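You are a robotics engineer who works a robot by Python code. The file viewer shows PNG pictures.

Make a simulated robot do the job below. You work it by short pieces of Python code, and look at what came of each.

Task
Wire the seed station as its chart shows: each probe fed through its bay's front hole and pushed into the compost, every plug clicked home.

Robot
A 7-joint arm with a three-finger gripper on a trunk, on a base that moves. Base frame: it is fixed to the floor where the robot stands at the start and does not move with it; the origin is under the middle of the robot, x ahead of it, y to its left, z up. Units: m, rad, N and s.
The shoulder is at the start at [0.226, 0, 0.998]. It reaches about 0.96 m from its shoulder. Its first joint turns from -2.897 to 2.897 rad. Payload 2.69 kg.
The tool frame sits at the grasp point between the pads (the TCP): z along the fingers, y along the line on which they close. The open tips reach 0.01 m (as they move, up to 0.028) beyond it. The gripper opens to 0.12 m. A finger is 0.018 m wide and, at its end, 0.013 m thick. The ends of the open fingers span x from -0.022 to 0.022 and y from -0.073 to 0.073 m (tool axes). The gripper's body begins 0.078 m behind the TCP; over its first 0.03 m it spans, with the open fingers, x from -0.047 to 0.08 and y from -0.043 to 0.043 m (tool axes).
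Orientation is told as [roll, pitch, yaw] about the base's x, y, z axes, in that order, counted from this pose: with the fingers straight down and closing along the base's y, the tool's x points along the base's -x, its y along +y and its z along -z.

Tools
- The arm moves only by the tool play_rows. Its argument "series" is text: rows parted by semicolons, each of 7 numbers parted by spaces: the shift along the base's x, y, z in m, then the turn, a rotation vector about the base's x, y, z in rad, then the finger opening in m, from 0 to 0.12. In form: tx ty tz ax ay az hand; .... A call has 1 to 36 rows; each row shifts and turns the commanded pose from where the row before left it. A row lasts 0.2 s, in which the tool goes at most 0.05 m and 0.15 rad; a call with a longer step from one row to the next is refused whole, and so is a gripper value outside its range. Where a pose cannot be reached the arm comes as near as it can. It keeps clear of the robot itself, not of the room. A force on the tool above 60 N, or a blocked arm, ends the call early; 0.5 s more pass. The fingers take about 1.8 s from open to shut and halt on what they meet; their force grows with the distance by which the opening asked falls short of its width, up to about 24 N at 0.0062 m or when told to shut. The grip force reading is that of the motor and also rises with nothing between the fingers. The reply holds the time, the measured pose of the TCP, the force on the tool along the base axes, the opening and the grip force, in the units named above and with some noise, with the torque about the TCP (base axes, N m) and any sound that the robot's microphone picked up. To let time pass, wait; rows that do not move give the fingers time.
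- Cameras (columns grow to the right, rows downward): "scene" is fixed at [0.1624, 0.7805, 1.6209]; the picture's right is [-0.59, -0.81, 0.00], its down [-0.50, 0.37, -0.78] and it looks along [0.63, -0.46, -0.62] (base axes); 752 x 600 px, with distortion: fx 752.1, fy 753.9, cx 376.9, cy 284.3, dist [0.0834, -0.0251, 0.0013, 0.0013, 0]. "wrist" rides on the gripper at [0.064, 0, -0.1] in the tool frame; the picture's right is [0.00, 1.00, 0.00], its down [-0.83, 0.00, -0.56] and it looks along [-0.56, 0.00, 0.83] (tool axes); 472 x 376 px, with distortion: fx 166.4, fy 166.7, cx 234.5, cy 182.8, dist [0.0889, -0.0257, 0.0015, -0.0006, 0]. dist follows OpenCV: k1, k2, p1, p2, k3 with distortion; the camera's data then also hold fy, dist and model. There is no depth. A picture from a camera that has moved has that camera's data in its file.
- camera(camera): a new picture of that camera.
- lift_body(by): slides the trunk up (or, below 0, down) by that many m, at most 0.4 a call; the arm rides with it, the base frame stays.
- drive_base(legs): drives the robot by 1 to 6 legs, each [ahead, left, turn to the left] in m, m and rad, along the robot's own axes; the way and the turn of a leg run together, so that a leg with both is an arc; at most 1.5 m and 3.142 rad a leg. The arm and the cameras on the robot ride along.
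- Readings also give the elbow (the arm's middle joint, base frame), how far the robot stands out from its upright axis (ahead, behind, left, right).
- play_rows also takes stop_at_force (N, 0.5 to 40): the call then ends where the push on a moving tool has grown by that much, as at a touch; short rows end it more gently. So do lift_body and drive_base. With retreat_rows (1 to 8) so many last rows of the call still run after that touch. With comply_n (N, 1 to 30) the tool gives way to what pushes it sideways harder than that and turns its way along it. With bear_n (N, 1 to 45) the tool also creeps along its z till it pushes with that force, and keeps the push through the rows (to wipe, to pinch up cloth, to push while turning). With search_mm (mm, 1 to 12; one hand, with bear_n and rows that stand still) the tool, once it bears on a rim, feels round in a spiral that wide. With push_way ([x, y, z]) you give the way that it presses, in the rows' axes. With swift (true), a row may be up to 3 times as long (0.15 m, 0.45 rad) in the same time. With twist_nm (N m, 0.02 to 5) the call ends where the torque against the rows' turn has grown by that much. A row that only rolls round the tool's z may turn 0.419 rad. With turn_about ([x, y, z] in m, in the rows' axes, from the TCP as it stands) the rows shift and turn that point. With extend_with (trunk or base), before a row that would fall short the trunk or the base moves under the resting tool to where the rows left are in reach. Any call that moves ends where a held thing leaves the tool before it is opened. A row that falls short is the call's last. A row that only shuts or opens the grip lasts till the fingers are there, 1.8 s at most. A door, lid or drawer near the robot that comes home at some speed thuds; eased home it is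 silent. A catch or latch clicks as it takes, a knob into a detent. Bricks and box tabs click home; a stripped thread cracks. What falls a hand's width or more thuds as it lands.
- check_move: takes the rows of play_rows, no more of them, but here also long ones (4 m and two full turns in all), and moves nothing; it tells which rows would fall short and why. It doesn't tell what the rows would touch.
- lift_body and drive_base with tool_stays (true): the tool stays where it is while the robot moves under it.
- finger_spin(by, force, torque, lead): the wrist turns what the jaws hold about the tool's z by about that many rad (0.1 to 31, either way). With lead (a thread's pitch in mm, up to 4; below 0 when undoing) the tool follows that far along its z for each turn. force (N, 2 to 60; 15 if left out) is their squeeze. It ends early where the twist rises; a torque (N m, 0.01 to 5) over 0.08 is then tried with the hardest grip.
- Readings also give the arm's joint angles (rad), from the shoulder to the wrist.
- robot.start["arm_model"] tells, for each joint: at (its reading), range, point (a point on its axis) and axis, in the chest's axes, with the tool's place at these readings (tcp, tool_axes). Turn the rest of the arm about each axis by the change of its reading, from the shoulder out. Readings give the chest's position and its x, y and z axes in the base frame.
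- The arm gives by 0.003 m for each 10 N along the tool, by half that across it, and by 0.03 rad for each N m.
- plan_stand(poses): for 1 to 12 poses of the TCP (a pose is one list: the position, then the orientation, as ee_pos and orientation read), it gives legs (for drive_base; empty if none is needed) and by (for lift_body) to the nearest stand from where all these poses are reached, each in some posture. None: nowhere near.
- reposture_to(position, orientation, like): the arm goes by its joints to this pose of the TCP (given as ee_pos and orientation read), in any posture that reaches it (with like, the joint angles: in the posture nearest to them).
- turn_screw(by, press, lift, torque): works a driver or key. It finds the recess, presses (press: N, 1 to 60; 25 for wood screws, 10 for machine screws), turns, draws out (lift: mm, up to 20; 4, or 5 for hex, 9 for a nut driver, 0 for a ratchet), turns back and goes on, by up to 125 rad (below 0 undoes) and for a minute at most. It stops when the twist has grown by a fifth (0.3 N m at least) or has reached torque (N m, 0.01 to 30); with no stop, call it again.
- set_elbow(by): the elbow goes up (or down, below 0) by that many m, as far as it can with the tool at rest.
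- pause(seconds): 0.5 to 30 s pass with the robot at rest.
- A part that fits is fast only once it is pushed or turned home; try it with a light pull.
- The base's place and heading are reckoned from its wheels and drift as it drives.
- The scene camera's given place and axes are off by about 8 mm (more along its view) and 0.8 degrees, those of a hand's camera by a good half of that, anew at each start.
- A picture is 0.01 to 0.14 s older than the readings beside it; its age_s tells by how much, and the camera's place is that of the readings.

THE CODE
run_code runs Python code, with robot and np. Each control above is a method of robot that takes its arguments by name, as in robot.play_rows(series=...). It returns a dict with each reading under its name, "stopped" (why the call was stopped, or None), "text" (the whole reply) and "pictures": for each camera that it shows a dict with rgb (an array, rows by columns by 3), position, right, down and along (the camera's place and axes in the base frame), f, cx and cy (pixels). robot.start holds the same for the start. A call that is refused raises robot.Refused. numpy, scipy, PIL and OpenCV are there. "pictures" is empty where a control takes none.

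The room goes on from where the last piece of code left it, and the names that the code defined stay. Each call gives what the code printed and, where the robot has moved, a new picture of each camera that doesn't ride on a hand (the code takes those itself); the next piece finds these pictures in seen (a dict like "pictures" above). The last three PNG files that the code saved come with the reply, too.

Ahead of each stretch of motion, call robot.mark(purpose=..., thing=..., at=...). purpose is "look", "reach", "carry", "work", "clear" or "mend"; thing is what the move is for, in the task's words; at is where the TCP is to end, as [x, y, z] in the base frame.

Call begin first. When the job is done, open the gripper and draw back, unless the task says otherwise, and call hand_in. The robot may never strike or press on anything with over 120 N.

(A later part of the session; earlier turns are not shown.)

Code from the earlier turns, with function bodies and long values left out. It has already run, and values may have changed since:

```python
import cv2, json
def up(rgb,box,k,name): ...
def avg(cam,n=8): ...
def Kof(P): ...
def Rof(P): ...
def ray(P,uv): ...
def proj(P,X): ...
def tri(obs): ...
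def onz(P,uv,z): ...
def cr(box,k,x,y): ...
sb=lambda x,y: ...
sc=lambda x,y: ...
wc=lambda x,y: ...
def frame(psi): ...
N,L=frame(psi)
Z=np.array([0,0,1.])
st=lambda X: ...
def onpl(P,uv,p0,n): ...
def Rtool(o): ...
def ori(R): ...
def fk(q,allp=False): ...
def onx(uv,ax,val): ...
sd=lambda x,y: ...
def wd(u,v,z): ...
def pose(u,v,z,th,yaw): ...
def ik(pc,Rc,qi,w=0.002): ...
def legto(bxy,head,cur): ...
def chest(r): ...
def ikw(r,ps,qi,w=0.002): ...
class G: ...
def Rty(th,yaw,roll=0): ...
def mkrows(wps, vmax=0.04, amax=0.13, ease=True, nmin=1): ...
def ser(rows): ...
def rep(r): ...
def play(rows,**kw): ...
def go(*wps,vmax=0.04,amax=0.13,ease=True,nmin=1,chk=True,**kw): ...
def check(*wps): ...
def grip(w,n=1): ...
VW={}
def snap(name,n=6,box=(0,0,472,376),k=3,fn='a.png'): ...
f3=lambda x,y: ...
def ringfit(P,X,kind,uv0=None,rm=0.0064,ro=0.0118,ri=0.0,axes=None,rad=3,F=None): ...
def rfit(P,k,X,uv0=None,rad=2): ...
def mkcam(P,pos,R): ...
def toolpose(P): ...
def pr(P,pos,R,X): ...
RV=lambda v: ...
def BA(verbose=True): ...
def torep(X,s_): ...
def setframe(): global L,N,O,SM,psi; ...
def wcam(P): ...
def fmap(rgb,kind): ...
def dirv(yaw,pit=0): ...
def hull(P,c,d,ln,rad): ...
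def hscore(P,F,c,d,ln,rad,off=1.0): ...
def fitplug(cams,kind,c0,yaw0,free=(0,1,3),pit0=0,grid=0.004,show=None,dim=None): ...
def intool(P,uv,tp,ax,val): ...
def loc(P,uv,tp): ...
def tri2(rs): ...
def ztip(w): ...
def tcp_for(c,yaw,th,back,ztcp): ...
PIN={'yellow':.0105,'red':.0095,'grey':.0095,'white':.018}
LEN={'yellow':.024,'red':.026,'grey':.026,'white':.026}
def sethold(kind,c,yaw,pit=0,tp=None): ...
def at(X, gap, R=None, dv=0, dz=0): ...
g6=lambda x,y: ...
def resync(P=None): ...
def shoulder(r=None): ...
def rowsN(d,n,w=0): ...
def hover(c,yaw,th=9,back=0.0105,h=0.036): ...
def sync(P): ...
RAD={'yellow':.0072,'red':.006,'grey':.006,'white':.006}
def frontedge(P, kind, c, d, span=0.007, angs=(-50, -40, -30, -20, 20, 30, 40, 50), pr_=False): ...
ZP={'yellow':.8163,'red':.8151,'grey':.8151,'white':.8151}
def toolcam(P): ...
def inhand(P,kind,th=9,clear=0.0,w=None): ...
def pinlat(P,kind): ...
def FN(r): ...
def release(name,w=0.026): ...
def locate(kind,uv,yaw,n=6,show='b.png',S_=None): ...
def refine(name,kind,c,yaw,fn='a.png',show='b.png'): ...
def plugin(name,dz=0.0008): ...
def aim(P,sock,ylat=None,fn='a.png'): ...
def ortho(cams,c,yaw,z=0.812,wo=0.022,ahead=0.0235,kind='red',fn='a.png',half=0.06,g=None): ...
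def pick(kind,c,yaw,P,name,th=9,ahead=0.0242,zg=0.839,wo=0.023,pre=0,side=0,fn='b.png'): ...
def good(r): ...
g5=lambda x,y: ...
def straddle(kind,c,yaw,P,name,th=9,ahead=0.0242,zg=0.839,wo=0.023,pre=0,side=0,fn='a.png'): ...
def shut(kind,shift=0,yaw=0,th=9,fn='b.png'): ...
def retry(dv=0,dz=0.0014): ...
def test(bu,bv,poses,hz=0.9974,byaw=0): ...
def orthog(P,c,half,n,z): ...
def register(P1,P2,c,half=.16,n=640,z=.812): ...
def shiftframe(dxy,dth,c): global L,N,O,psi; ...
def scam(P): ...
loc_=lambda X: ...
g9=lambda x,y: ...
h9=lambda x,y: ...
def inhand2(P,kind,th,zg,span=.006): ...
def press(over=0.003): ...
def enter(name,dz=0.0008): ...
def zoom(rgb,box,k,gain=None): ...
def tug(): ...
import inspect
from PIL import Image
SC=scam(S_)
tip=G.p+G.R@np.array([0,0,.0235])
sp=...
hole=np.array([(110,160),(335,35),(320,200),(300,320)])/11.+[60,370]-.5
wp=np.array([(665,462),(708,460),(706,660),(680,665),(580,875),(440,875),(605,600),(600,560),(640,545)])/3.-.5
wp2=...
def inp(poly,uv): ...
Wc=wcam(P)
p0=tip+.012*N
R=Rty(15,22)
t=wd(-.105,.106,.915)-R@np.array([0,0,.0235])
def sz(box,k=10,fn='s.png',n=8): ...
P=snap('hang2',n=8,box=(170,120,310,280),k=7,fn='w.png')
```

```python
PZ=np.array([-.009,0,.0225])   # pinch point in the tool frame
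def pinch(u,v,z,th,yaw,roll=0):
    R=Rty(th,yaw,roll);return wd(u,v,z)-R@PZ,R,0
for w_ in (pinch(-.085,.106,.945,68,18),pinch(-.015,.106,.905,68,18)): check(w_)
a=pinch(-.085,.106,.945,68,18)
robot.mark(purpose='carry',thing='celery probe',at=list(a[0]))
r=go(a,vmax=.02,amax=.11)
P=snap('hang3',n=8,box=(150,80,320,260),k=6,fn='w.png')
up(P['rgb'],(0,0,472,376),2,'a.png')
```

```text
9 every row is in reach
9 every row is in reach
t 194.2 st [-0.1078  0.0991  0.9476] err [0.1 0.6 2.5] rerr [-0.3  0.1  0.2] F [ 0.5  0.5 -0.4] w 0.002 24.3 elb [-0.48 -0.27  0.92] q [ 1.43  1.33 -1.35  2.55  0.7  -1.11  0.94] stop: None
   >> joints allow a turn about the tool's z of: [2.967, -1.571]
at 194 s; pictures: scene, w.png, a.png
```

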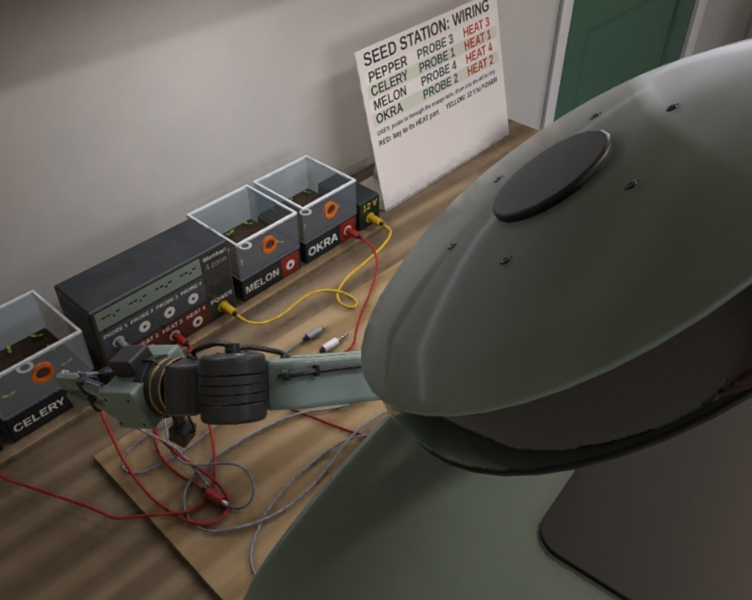

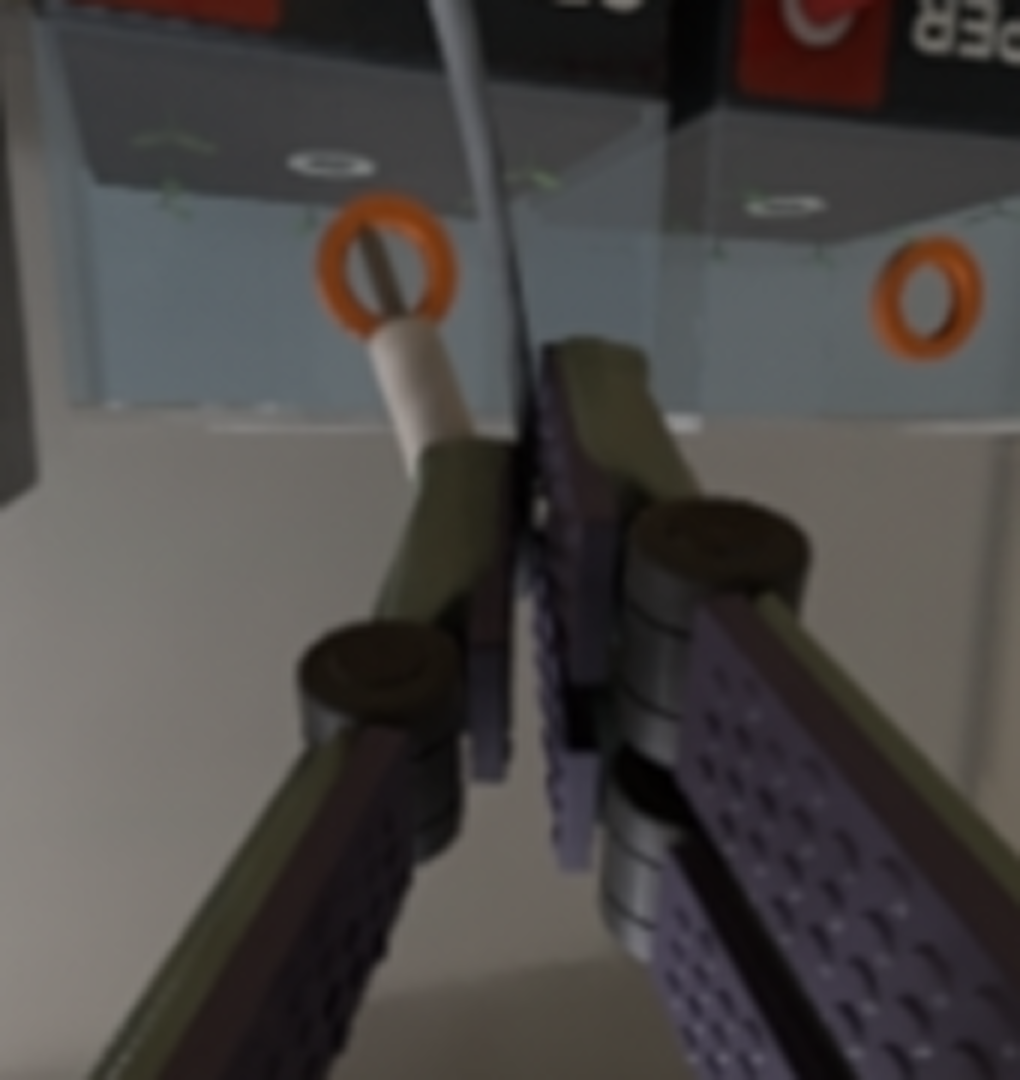

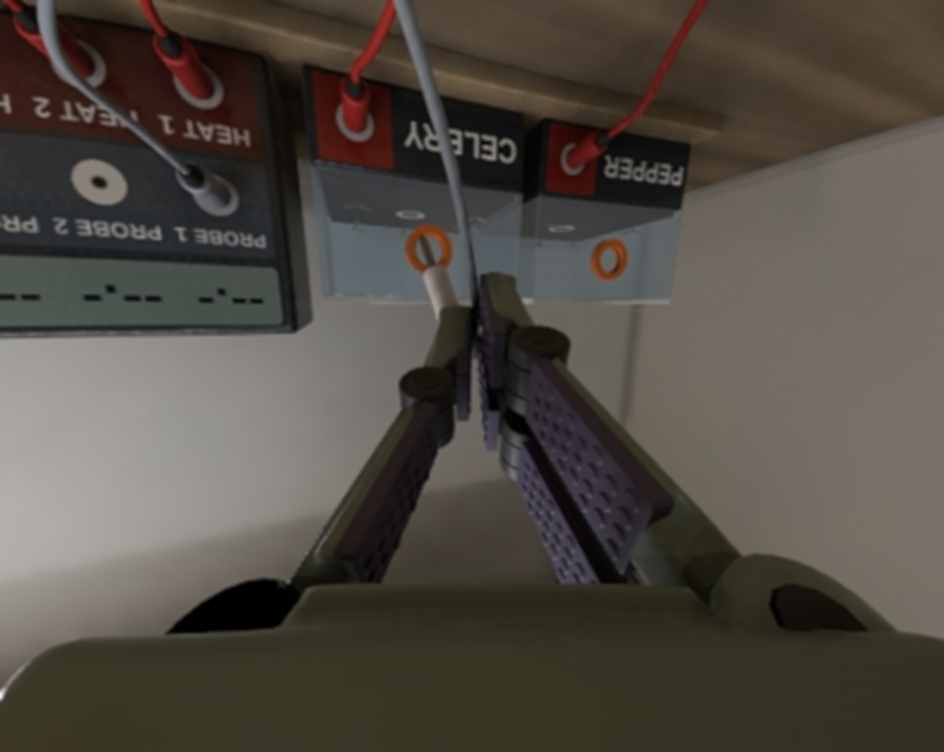

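```python
def wz(P,box,k=16,fn='w.png',g=.7,marks=None):
    im=cv2.resize(np.ascontiguousarray(P['rgb'][box[1]:box[3],box[0]:box[2]]),None,fx=k,fy=k,interpolation=cv2.INTER_CUBIC);im=(255*(np.clip(im,0,255)/255.)**g).astype(np.uint8)
    if marks is not None:
        for m in marks: cv2.polylines(im,[((np.array(m)-box[:2]+.5)*k).astype(np.int32)],False,(0,255,255),1)
    if fn: Image.fromarray(im).save(fn)
    return im
P=snap('hang3',n=16,fn=None);Wc=wcam(P)
def circ(c,r,a,b,n=40): t=np.linspace(0,2*np.pi,n);return c+r*(np.cos(t)[:,None]*a+np.sin(t)[:,None]*b)
c=wd(0,.106,.8965)
wz(P,(190,100,250,170),16,marks=[proj(Wc,circ(c,.009,L,Z)),proj(Wc,circ(c,.015,L,Z))])
S_=sz((10,340,130,440),9)
print(st(Wc['position']))
```

```text
[-0.2145  0.059   0.926 ]
at 195 s; pictures: w.png, s.png
```

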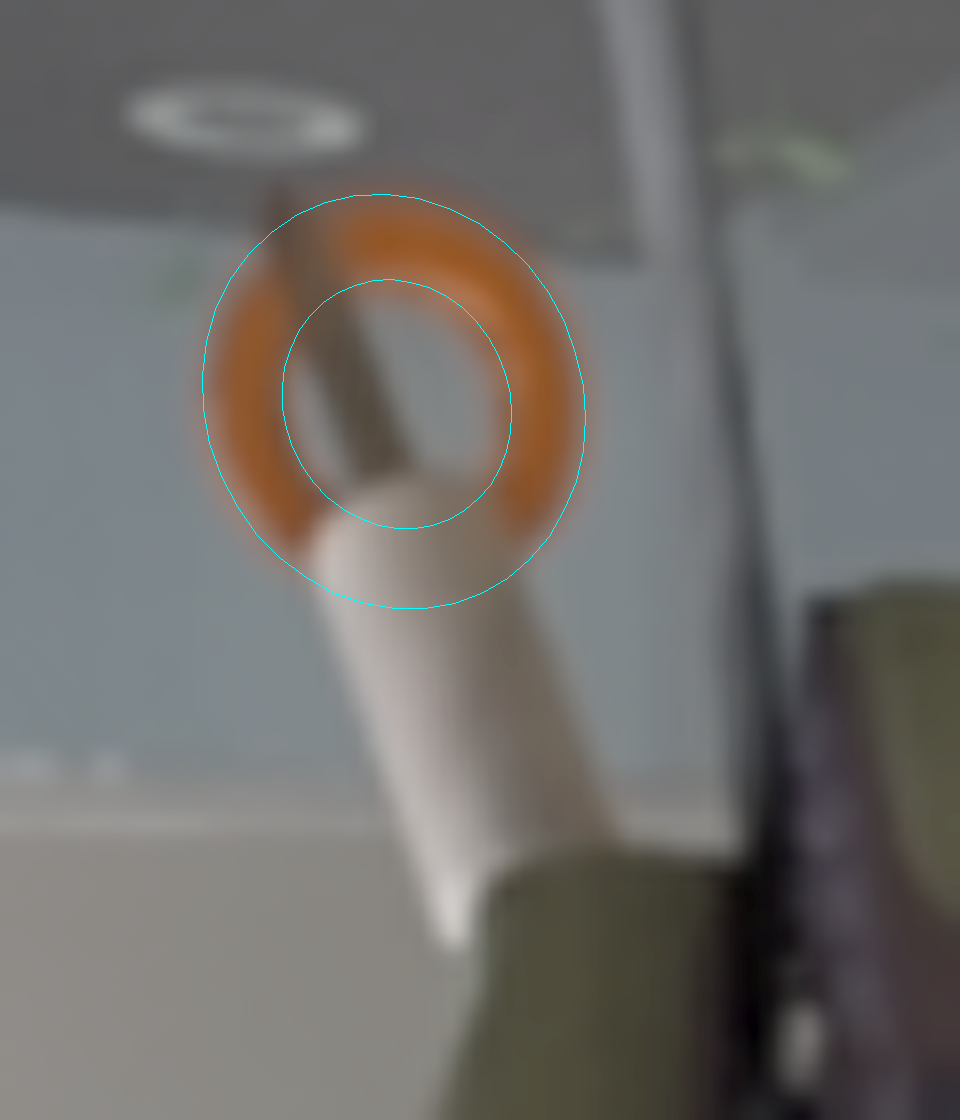

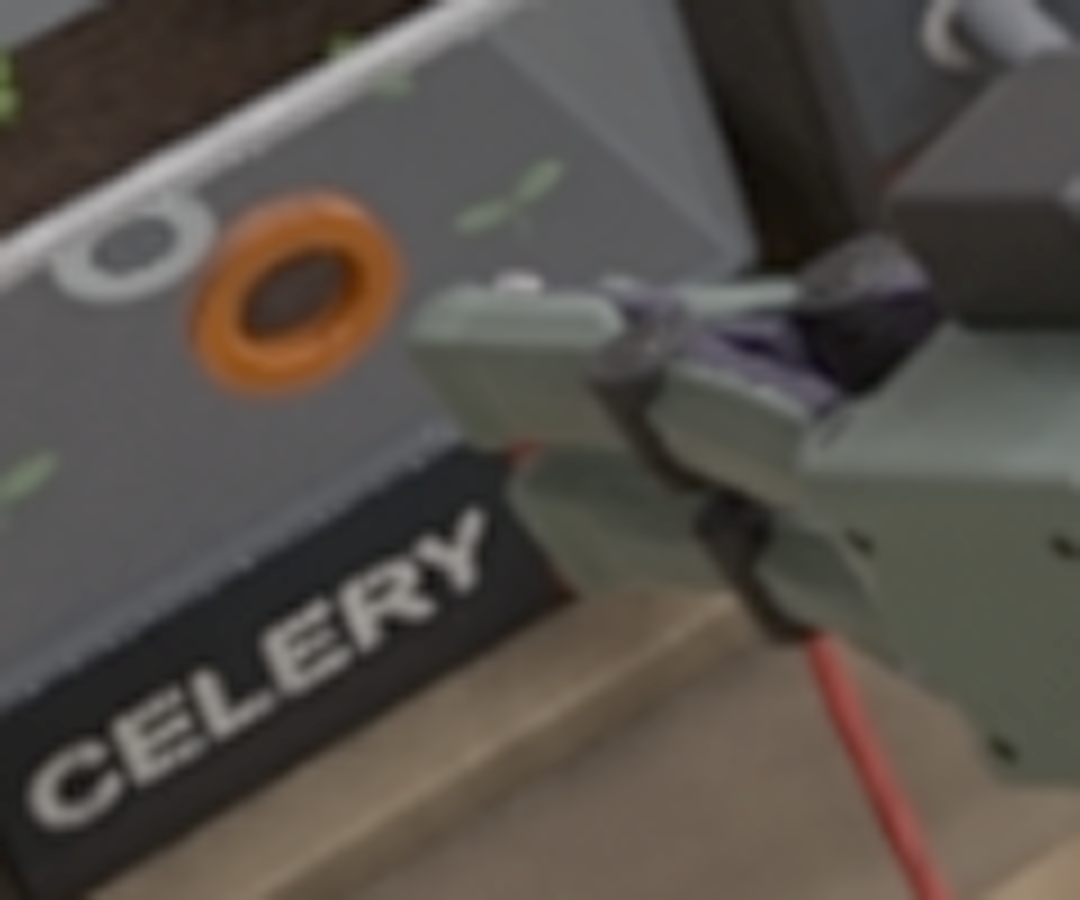

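```python
from scipy.optimize import least_squares
SC=scam(S_)
zw=lambda x,y,b=(190,100),k=16:np.array([x/k+b[0]-.5,y/k+b[1]-.5])
ut,us,ur=zw(272,185),zw(412,525),zw(550,915)
def res(x):
    c=wd(*x[:3]);d=dirv(x[3])*np.cos(np.radians(x[4]))-Z*np.sin(np.radians(x[4]))
    q=proj(Wc,np.array([c+d*.05,c+d*.026,c]));s=proj(SC,(c+[0,0,.003])[None])[0]
    return np.r_[q[0]-ut,q[1]-us,(q[2]-ur)*.5,(s-zw(520,295,(10,340),9))*.3]
for f0 in (30,60,90):
    o=least_squares(res,[-.065,.1,.93,0,f0]);print(o.x.round(4),o.fun.round(2))
x=o.x;d=dirv(x[3])*np.cos(np.radians(x[4]))-Z*np.sin(np.radians(x[4]));print('tip',st(wd(*x[:3])+d*.05),'pinch',st(G.p+G.R@PZ))
```

```text
[ -0.0672   0.0998   0.9324 -22.5162  57.3338] [ 0.2  -0.04 -0.38  0.07  0.16  0.06 -0.22  0.45]
[ -0.0672   0.0998   0.9324 -22.5162  57.3338] [ 0.2  -0.04 -0.38  0.07  0.16  0.06 -0.22  0.45]
[ -0.0672   0.0998   0.9324 -22.5162  57.3338] [ 0.2  -0.04 -0.38  0.07  0.16  0.06 -0.22  0.45]
tip [-0.0423  0.0895  0.8903] pinch [-0.085  0.106  0.945]
at 195 s; pictures: none, as the robot has not moved
```

```python
w1=pinch(-.068,.150,.880,40,12);w2=pinch(-.094,.146,.842,22,6)
R=Rty(2,0);t=wd(-.134,.141,.8292)
robot.mark(purpose='mend',thing='celery probe',at=list(t))
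check(w1,w2,(t,R,0))
rows=mkrows([w1],vmax=.022,amax=.1,ease=True)
r=go(w1,w2,(t+[0,0,.004],R,0),(t,R,0),vmax=.018,amax=.09)
P=snap('down',n=10,box=(170,110,310,280),k=6,fn='w.png')
S_=sz((20,390,170,520),7)
```

```text
11 every row is in reach
t 198.7 st [-0.1367  0.1414  0.83  ] err [-2.7 -0.1  0.8] rerr [ 0.1 -0.1  0.2] F [-0.5  0.3 -0.1] w 0.002 24.1 elb [-0.31 -0.17  1.  ] q [ 0.89  1.54 -1.38  1.98  1.58 -1.74  1.16] stop: None
   >> joints allow a turn about the tool's z of: [1.745, -4.014]
at 199 s; pictures: scene, w.png, s.png
```

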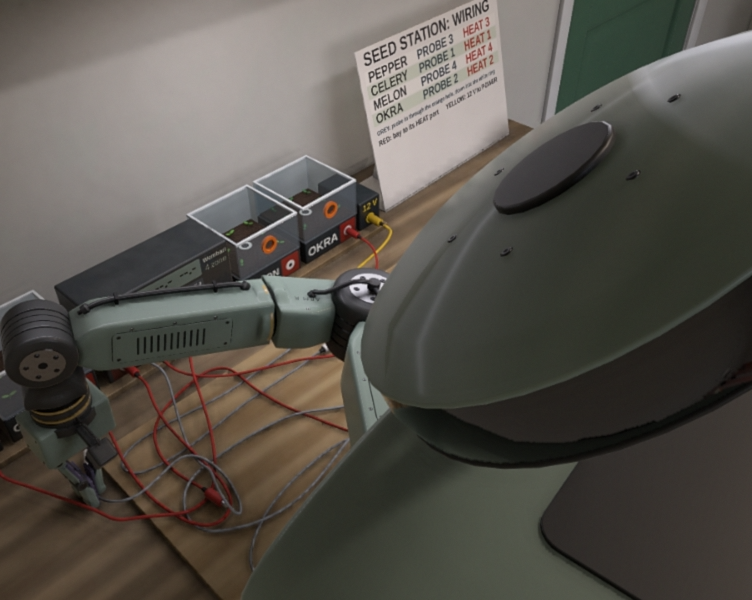

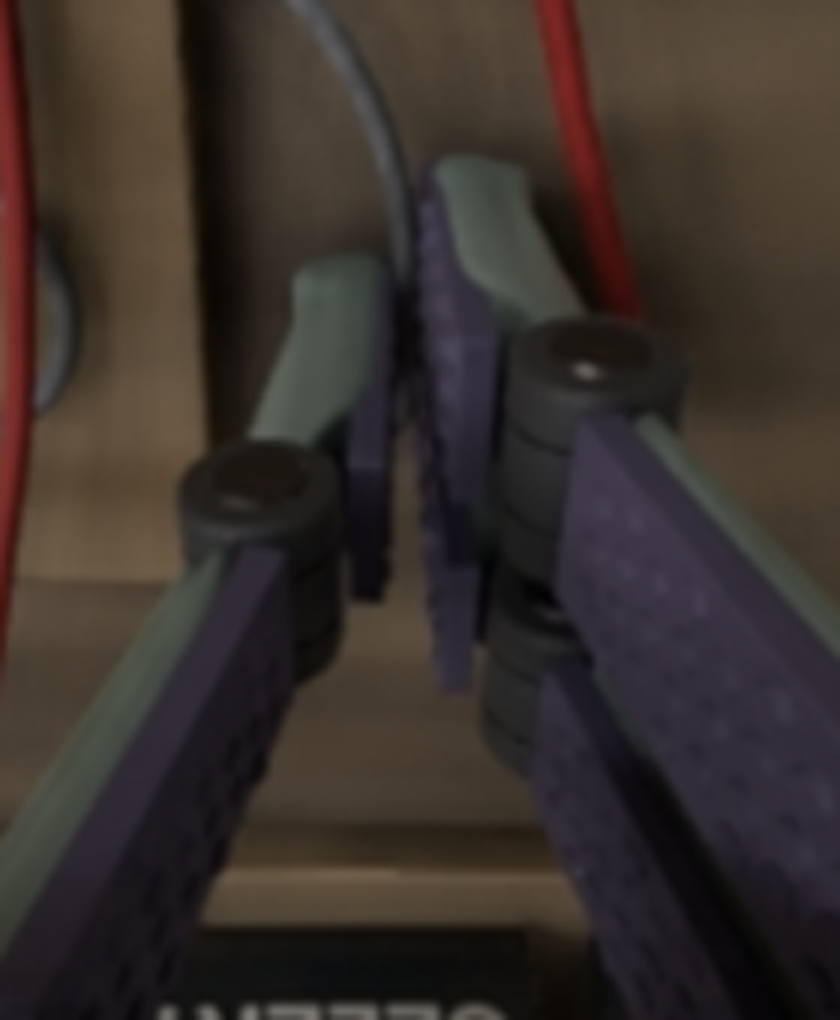

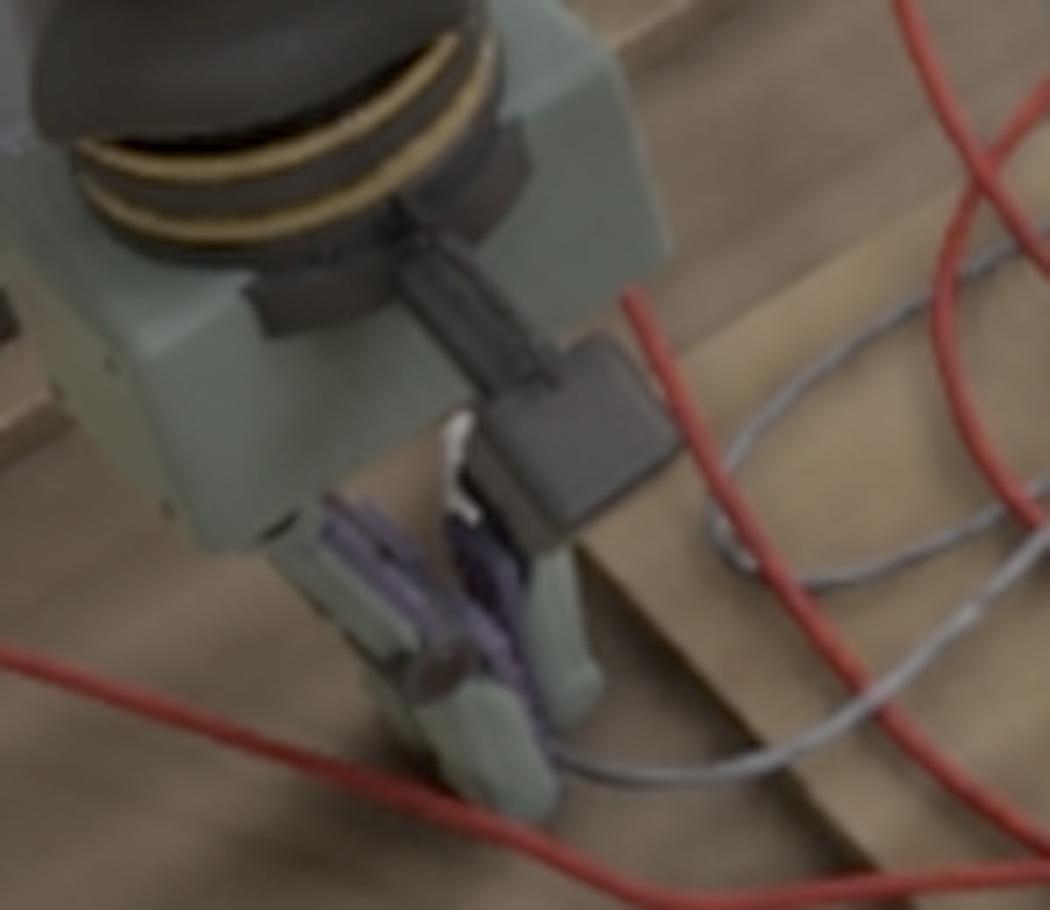

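```python
R=Rty(2,-10);t=G.p+[0,0,.004]-.003*L+.003*N
robot.mark(purpose='mend',thing='celery probe',at=list(t))
r=play([[0,0,.001,0,0,0,.012]]);r=go((t,R,.018),vmax=.01,amax=.08)
P=snap('down2',n=10,box=(170,110,310,280),k=6,fn='w.png')
```

```text
t 199.4 st [-0.1356  0.1408  0.8304] err [-1.5 -0.5  0.2] rerr [-0.1  0.1  0.4] F [-0.7  1.   0.2] w 0.0123 0.0 elb [-0.31 -0.17  1.  ] q [ 0.89  1.54 -1.38  1.97  1.59 -1.74  1.16] stop: None
   >> joints allow a turn about the tool's z of: [1.745, -4.014]
t 200.5 st [-0.1323  0.1374  0.8337] err [-1.1 -0.9  0.5] rerr [-0.1  0.2  0.3] F [-0.1 -0.9  0.2] w 0.0177 0.2 elb [-0.31 -0.17  1.02] q [ 0.9   1.61 -1.41  1.96  1.64 -1.7   1.32] stop: None
   >> joints allow a turn about the tool's z of: [1.745, -4.189]
at 200 s; pictures: scene, w.png
```

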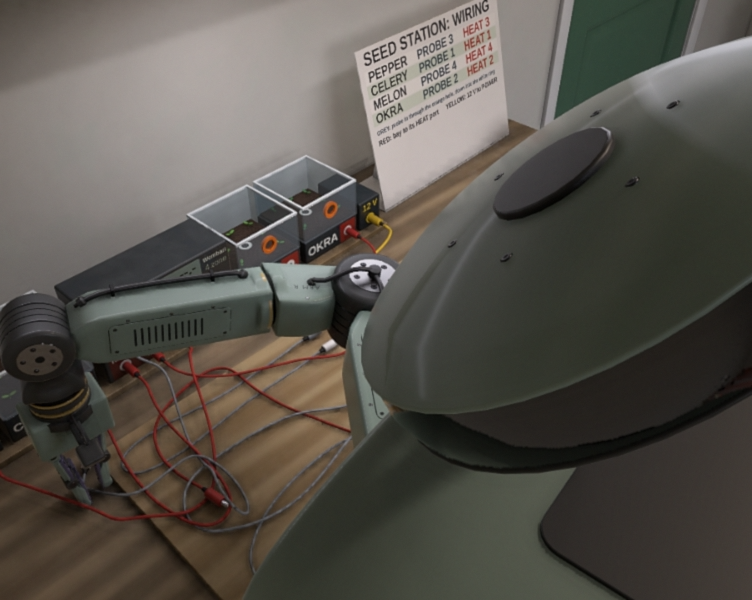

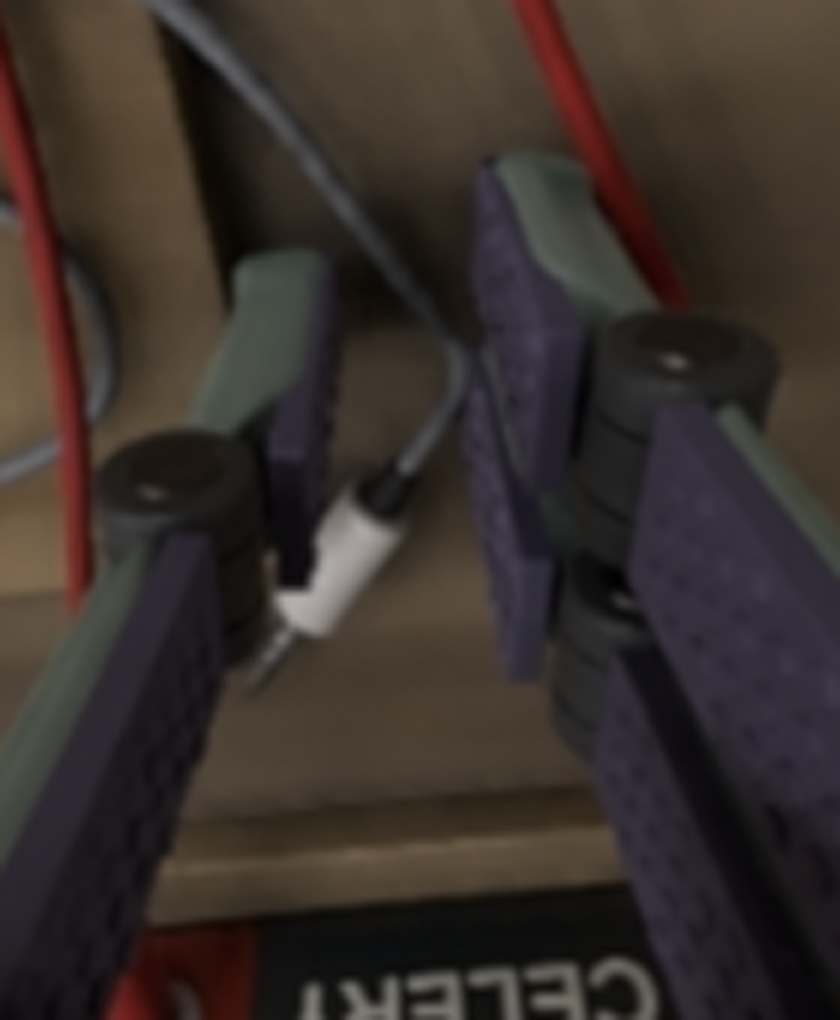

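```python
print(ZP,LEN,PIN,RAD);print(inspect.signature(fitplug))
Wc=wcam(P);z6=lambda x,y:zw(x,y,(170,110),6)
zb=.8018+.0056
for n_,q,z in (('tip',z6(248,692),zb),('sh',z6(305,622),zb),('rear',z6(378,508),zb),('relief',z6(402,474),zb),('kink',z6(464,370),zb-.002),('c1',z6(400,280),zb-.002),('c2',z6(300,140),zb),):
    print(n_,st(onz(Wc,q,z)))
old=ZP['white'];ZP['white']=zb
c,yw,pt,x=fitplug([Wc],'white',onz(Wc,z6(342,565),zb),-32,show='b.png');ZP['white']=old
print(st(c),yw,pt)
```

```text
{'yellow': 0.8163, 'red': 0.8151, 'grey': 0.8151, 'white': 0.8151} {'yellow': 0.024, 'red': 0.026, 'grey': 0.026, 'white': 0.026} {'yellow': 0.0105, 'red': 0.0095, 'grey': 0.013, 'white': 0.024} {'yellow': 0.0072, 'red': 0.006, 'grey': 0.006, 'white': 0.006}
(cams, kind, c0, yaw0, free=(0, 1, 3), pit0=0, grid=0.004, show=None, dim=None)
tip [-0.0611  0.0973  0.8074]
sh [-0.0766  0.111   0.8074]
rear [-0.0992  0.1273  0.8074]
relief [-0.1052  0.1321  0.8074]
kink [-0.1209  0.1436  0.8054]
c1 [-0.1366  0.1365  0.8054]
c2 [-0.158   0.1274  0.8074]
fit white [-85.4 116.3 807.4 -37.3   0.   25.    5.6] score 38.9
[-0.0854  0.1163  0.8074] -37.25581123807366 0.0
at 200 s; pictures: b.png
```

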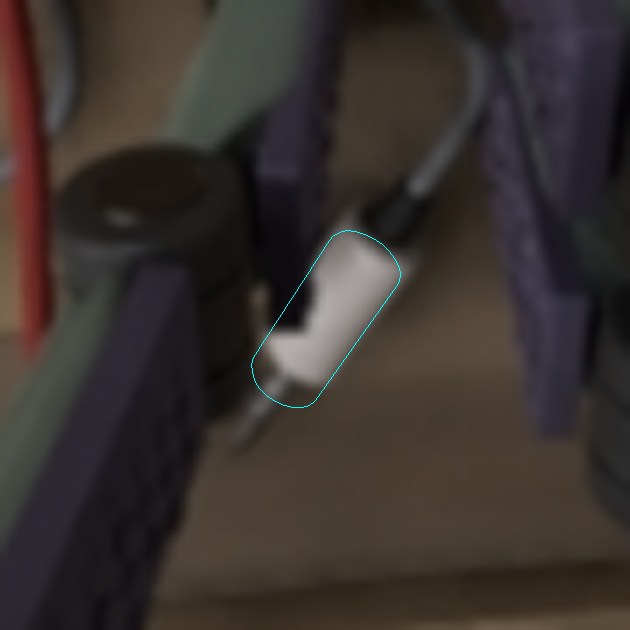

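```python
dp=sync(P);print(dp)
R=Rty(2,-28);g=wd(-.1182,.1412,0)+[dp[0],dp[1],0]-.0009*dirv(-28)
t=g+[0,0,.8288]
robot.mark(purpose='mend',thing='celery probe',at=list(t))
rows=mkrows([(G.p*.6+t*.4+[0,0,-.0012],Rty(2,-15),.017),(t+[0,0,.0013],R,.015)],vmax=.008,amax=.08)
r=play(rows)
P=snap('down3',n=8,box=(170,110,310,280),k=6,fn='w.png')
r=play([[0,0,-.0005,0,0,0,.008],[0,0,-.0008,0,0,0,0],[0]*7])
P=snap('down4',n=8,box=(170,110,310,280),k=6,fn='b.png')
```

```text
[ 0.0005  0.0004 -0.0004]
t 202.1 st [-0.1171  0.1433  0.8307] err [1.  1.6 0.6] rerr [-0.1  0.4  0.4] F [-0.  -0.5 -0.8] w 0.0157 0.0 elb [-0.3  -0.16  1.02] q [ 0.86  1.61 -1.42  1.9   1.62 -1.7   1.61] stop: None
   >> joints allow a turn about the tool's z of: [1.396, -4.538]
t 203.4 st [-0.1182  0.1429  0.8301] err [0.  1.  1.3] rerr [-0.1  0.4  0.4] F [1.  0.7 0.1] w 0.0027 18.2 elb [-0.31 -0.16  1.02] q [ 0.86  1.62 -1.43  1.9   1.63 -1.69  1.61] stop: None
   >> joints allow a turn about the tool's z of: [1.396, -4.538]
at 203 s; pictures: scene, w.png, b.png
```

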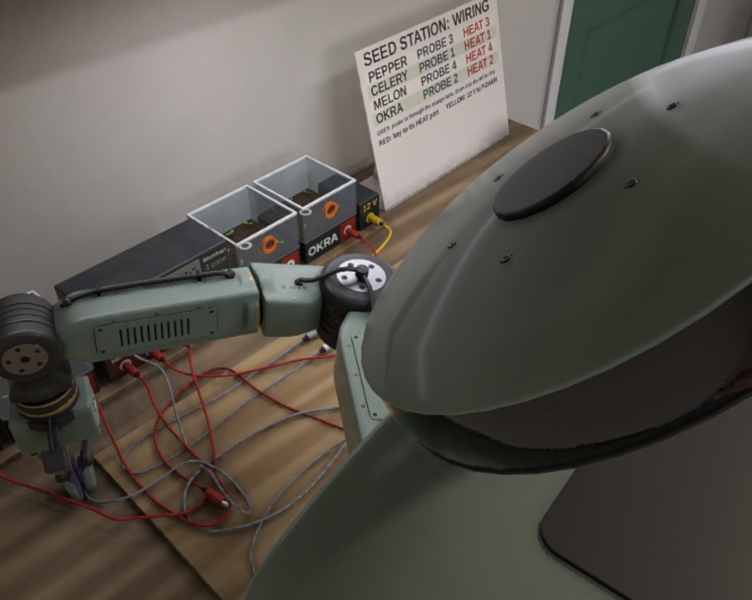

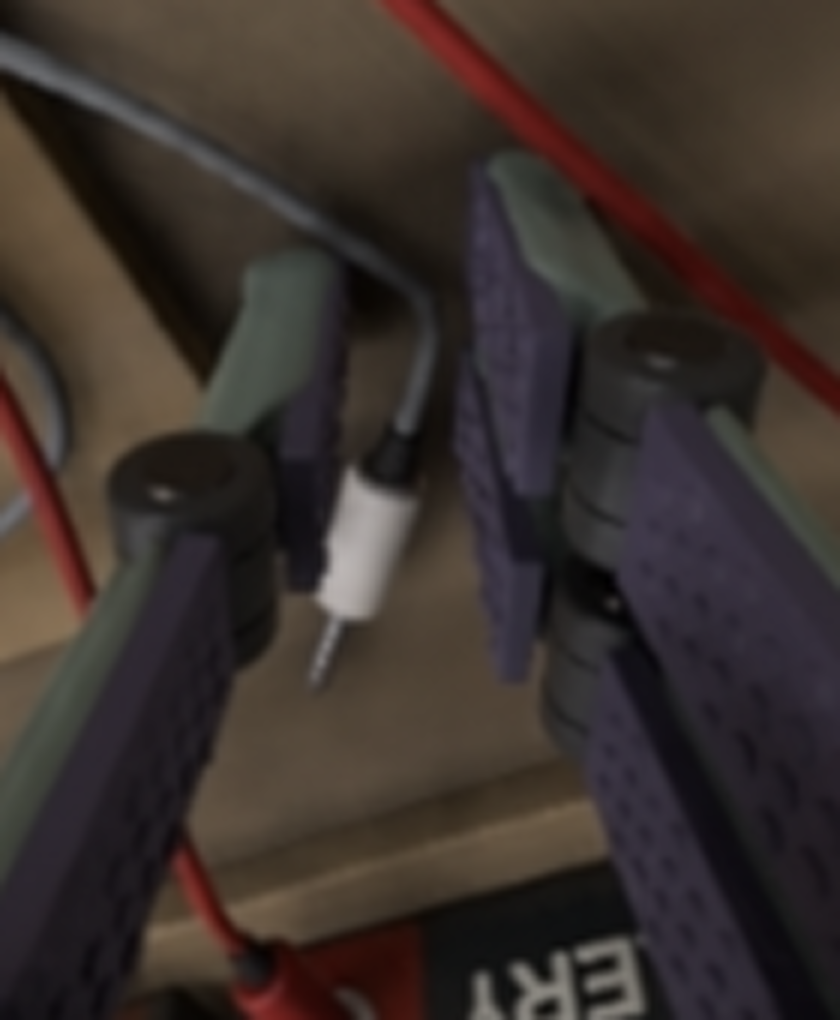

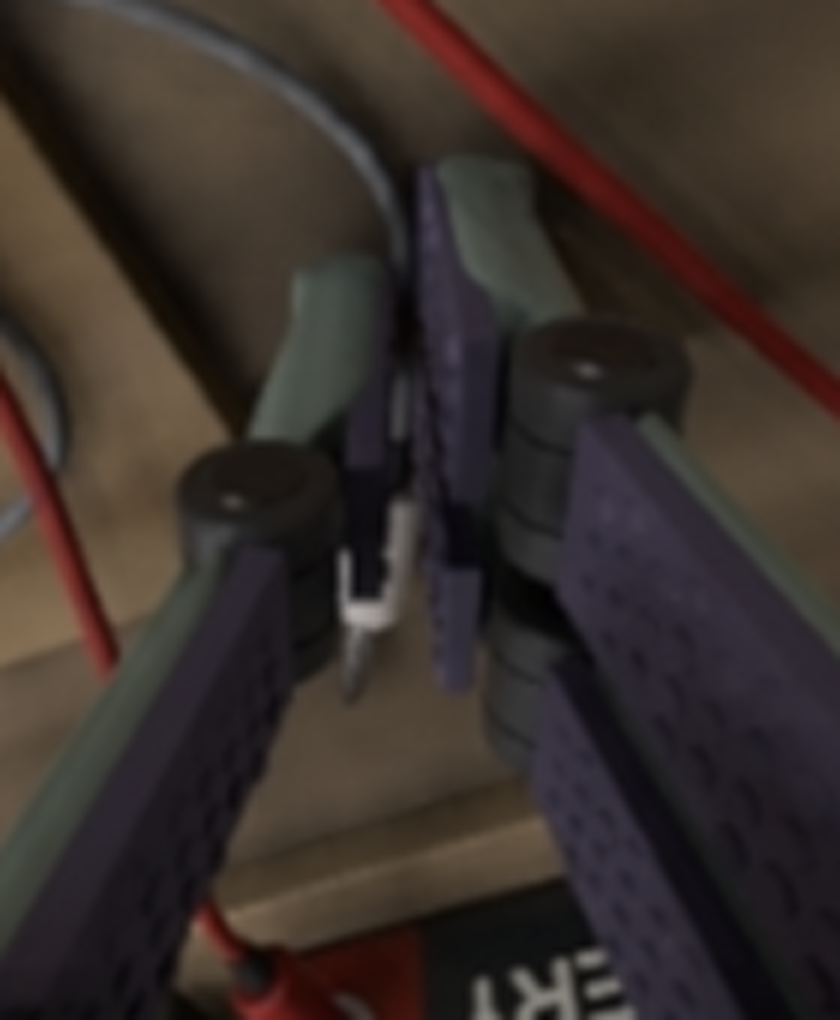

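```python
Wc=wcam(P);p_,R_=toolpose(P)
for n_,q in (('tip',z6(348,700)),('sh',z6(365,618)),('rear',z6(387,505))):
    X=onz(Wc,q,zb);print(n_,(R_.T@(X-p_)*1e3).round(1))
a=pinch(-.095,.106,.899,8,8)
robot.mark(purpose='carry',thing='celery probe',at=list(a[0]))
r=go((G.p+[0,0,.02],Rty(4,-22),0),a,vmax=.018,amax=.1)
P=snap('up',n=10,box=(170,110,310,280),k=6,fn='w.png')
S_=sz((10,350,140,470),8)
```

```text
tip [-73.3  -8.9  24.7]
sh [-53.5  -5.9  24.1]
rear [-29.7  -2.6  23.3]
t 205.4 st [-0.1073  0.1046  0.9199] err [-0.4  0.2 -0.1] rerr [-0.1  0.1  0.5] F [-0.6  0.2 -0.9] w 0.0027 18.2 elb [-0.34 -0.19  1.07] q [ 0.98  1.74 -1.29  1.9   1.72 -1.7   0.9 ] stop: None
   >> joints allow a turn about the tool's z of: [2.094, -3.84]
at 205 s; pictures: scene, w.png, s.png
```

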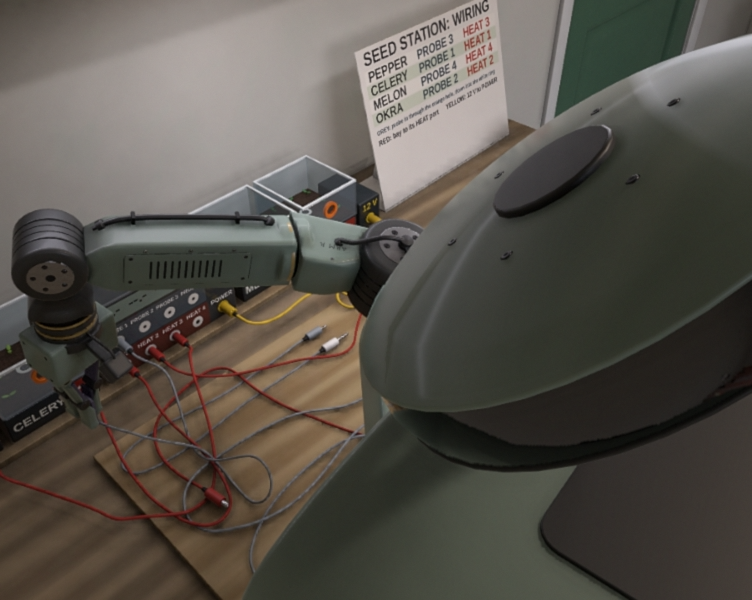

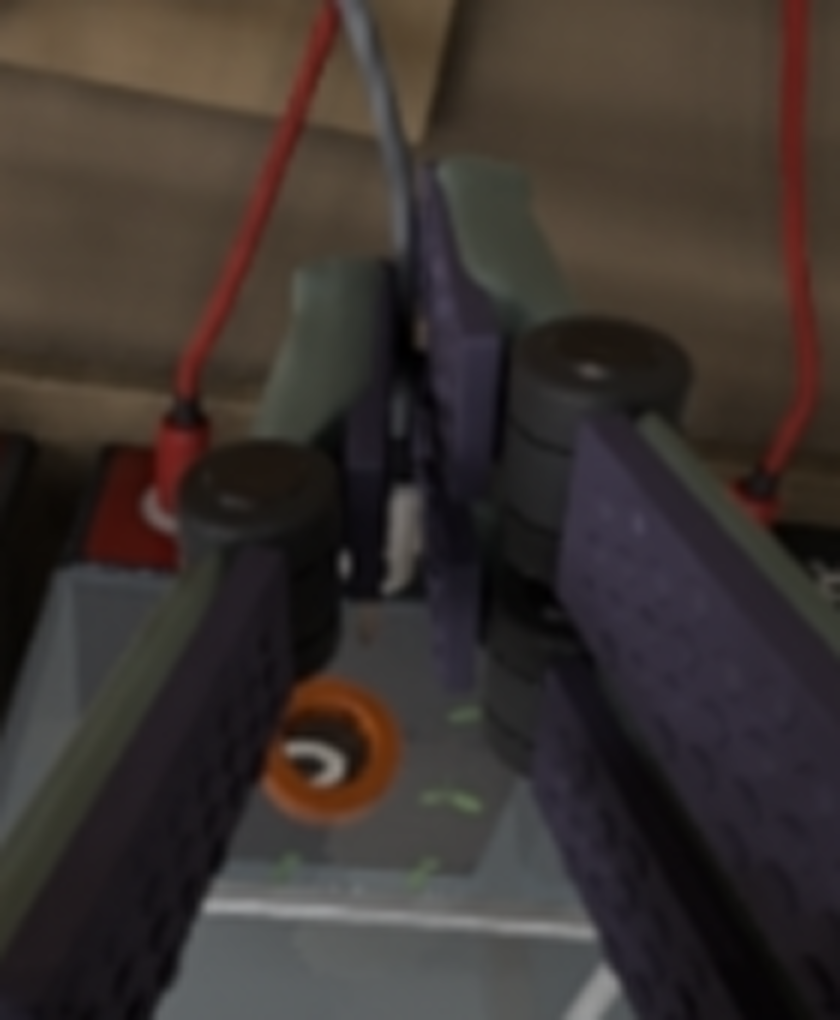

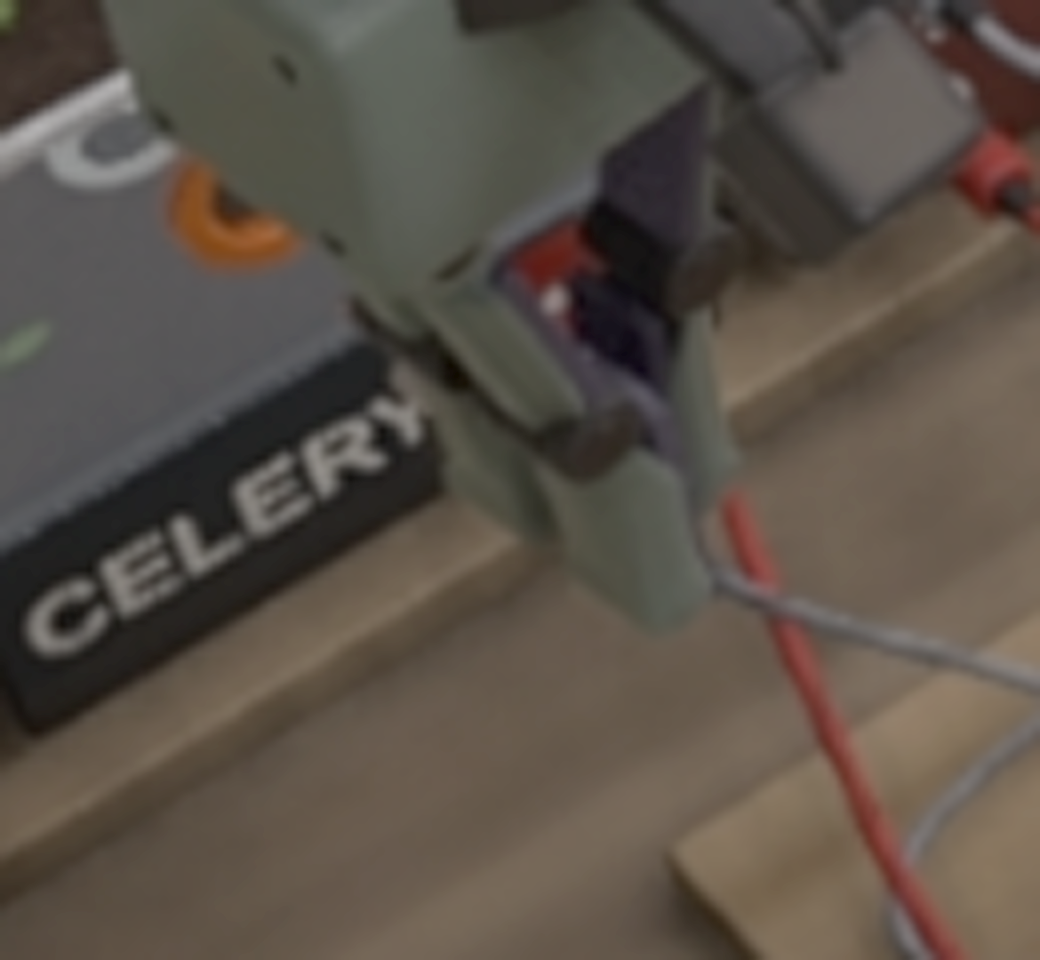

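```python
P=snap('up',n=16,fn=None);wz(P,(215,170,255,250),14)
Tc=toolcam(P)
def sph(Tc,uv,c,rad):
    d=np.ravel(ray(Tc,uv));d=d/np.linalg.norm(d);o=Tc['position']-c;b=o@d;disc=b*b-(o@o-rad*rad)
    return Tc['position']+d*(-b+np.sqrt(max(disc,0)))
tip0=np.array([-.0733,-.0089,.0247])
for nm,J in (('pinch',np.array([-.006,0,.0225])),('relief',np.array([-.0217,-.0015,.023])),('rear',np.array([-.0297,-.0026,.0233]))):
    X=sph(Tc,z6(367,642),J,np.linalg.norm(tip0-J));d=X-J;d/=np.linalg.norm(d);p_,R_=toolpose(P);dw=R_@d
    print(nm,(X*1e3).round(1),'gamma',np.degrees(np.arctan2(d[2],-d[0])).round(1),'world tip',st(p_+R_@X),'phi',np.degrees(np.arcsin(-dw[2])).round(1),'head',np.degrees(np.arctan2(dw@L,dw@N)).round(1),'rear px',(proj(Tc,(X-d*.044)[None])[0]-[170,110]+.5)*6)
```

```text
Traceback (most recent call last):
  File "code92", line 8, in <module>
    X=sph(Tc,z6(367,642),J,np.linalg.norm(tip0-J));d=X-J;d/=np.linalg.norm(d);p_,R_=toolpose(P);dw=R_@d
  File "code92", line 4, in sph
    d=np.ravel(ray(Tc,uv));d=d/np.linalg.norm(d);o=Tc['position']-c;b=o@d;disc=b*b-(o@o-rad*rad)
                                                                      ~^~
ValueError: matmul: Input operand 1 has a mismatch in its core dimension 0, with gufunc signature (n?,k),(k,m?)->(n?,m?) (size 6 is different from 3)
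at 205 s; pictures: w.png
```

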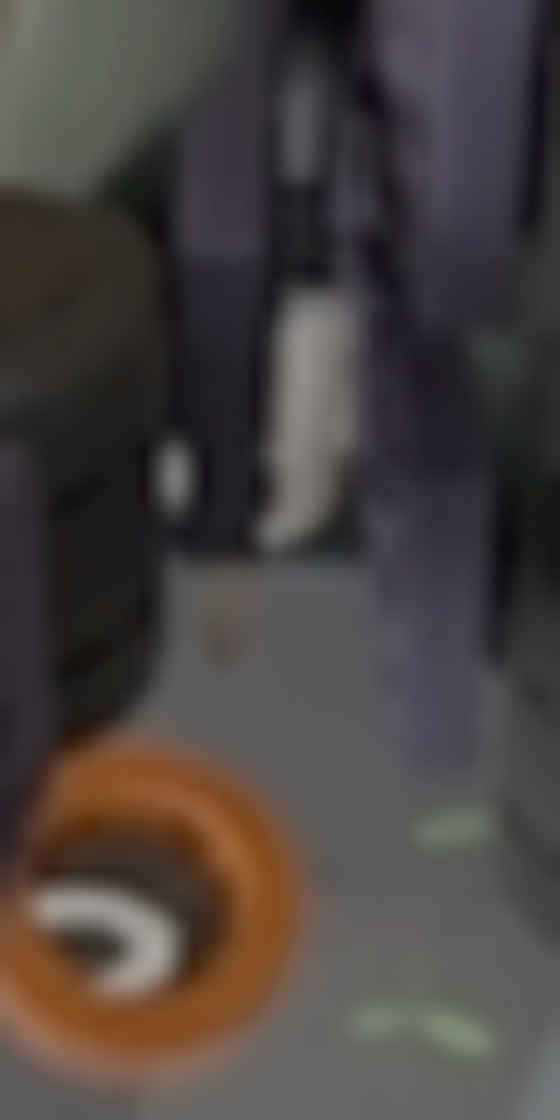

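```python
def sph(Tc,uv,c,rad):
    d=np.ravel(ray(Tc,uv))[3:];d=d/np.linalg.norm(d);o=Tc['position']-c;b=o@d;disc=b*b-(o@o-rad*rad)
    return Tc['position']+d*(-b+np.sqrt(max(disc,0)))
print(ray(Tc,[230,200]))
ut=zw(222,668,(215,170),14)
P0=VW['down4'];wz(P0,(215,170,255,250),14,fn='b.png')
for nm,J in (('pinch',np.array([-.006,0,.0225])),('relief',np.array([-.0217,-.0015,.023])),('rear',np.array([-.0297,-.0026,.0233]))):
    X=sph(Tc,ut,J,np.linalg.norm(tip0-J));d=X-J;d/=np.linalg.norm(d);p_,R_=toolpose(P);dw=R_@d
    print(nm,(X*1e3).round(1),'gamma',np.degrees(np.arctan2(d[2],-d[0])).round(1),'world tip',st(p_+R_@X),'phi',np.degrees(np.arcsin(-dw[2])).round(1),'head',np.degrees(np.arctan2(dw@L,dw@N)).round(1),'rear px',(proj(Tc,(X-d*.044)[None])[0]-[215,170]+.5)*14)
a_=wz(P0,(215,170,255,250),14,fn=None);b_=wz(P,(215,170,255,250),14,fn=None);Image.fromarray(np.hstack([a_,b_])).save('b.png')
```

```text
(array([ 0.0616, -0.0043, -0.0972]), array([-0.6336, -0.0119,  0.7736]))
pinch [-72.2  -6.   36.4] gamma 11.9 world tip [-0.0305  0.1094  0.8936] phi 3.9 head 3.4 rear px [279.1006 296.0661]
relief [-72.   -6.   36.2] gamma 14.7 world tip [-0.0308  0.1094  0.8938] phi 6.8 head 3.5 rear px [278.1375 320.2895]
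rear [-71.8  -6.   36. ] gamma 16.8 world tip [-0.031   0.1093  0.8939] phi 8.8 head 4.0 rear px [272.2228 339.0384]
at 205 s; pictures: b.png
```

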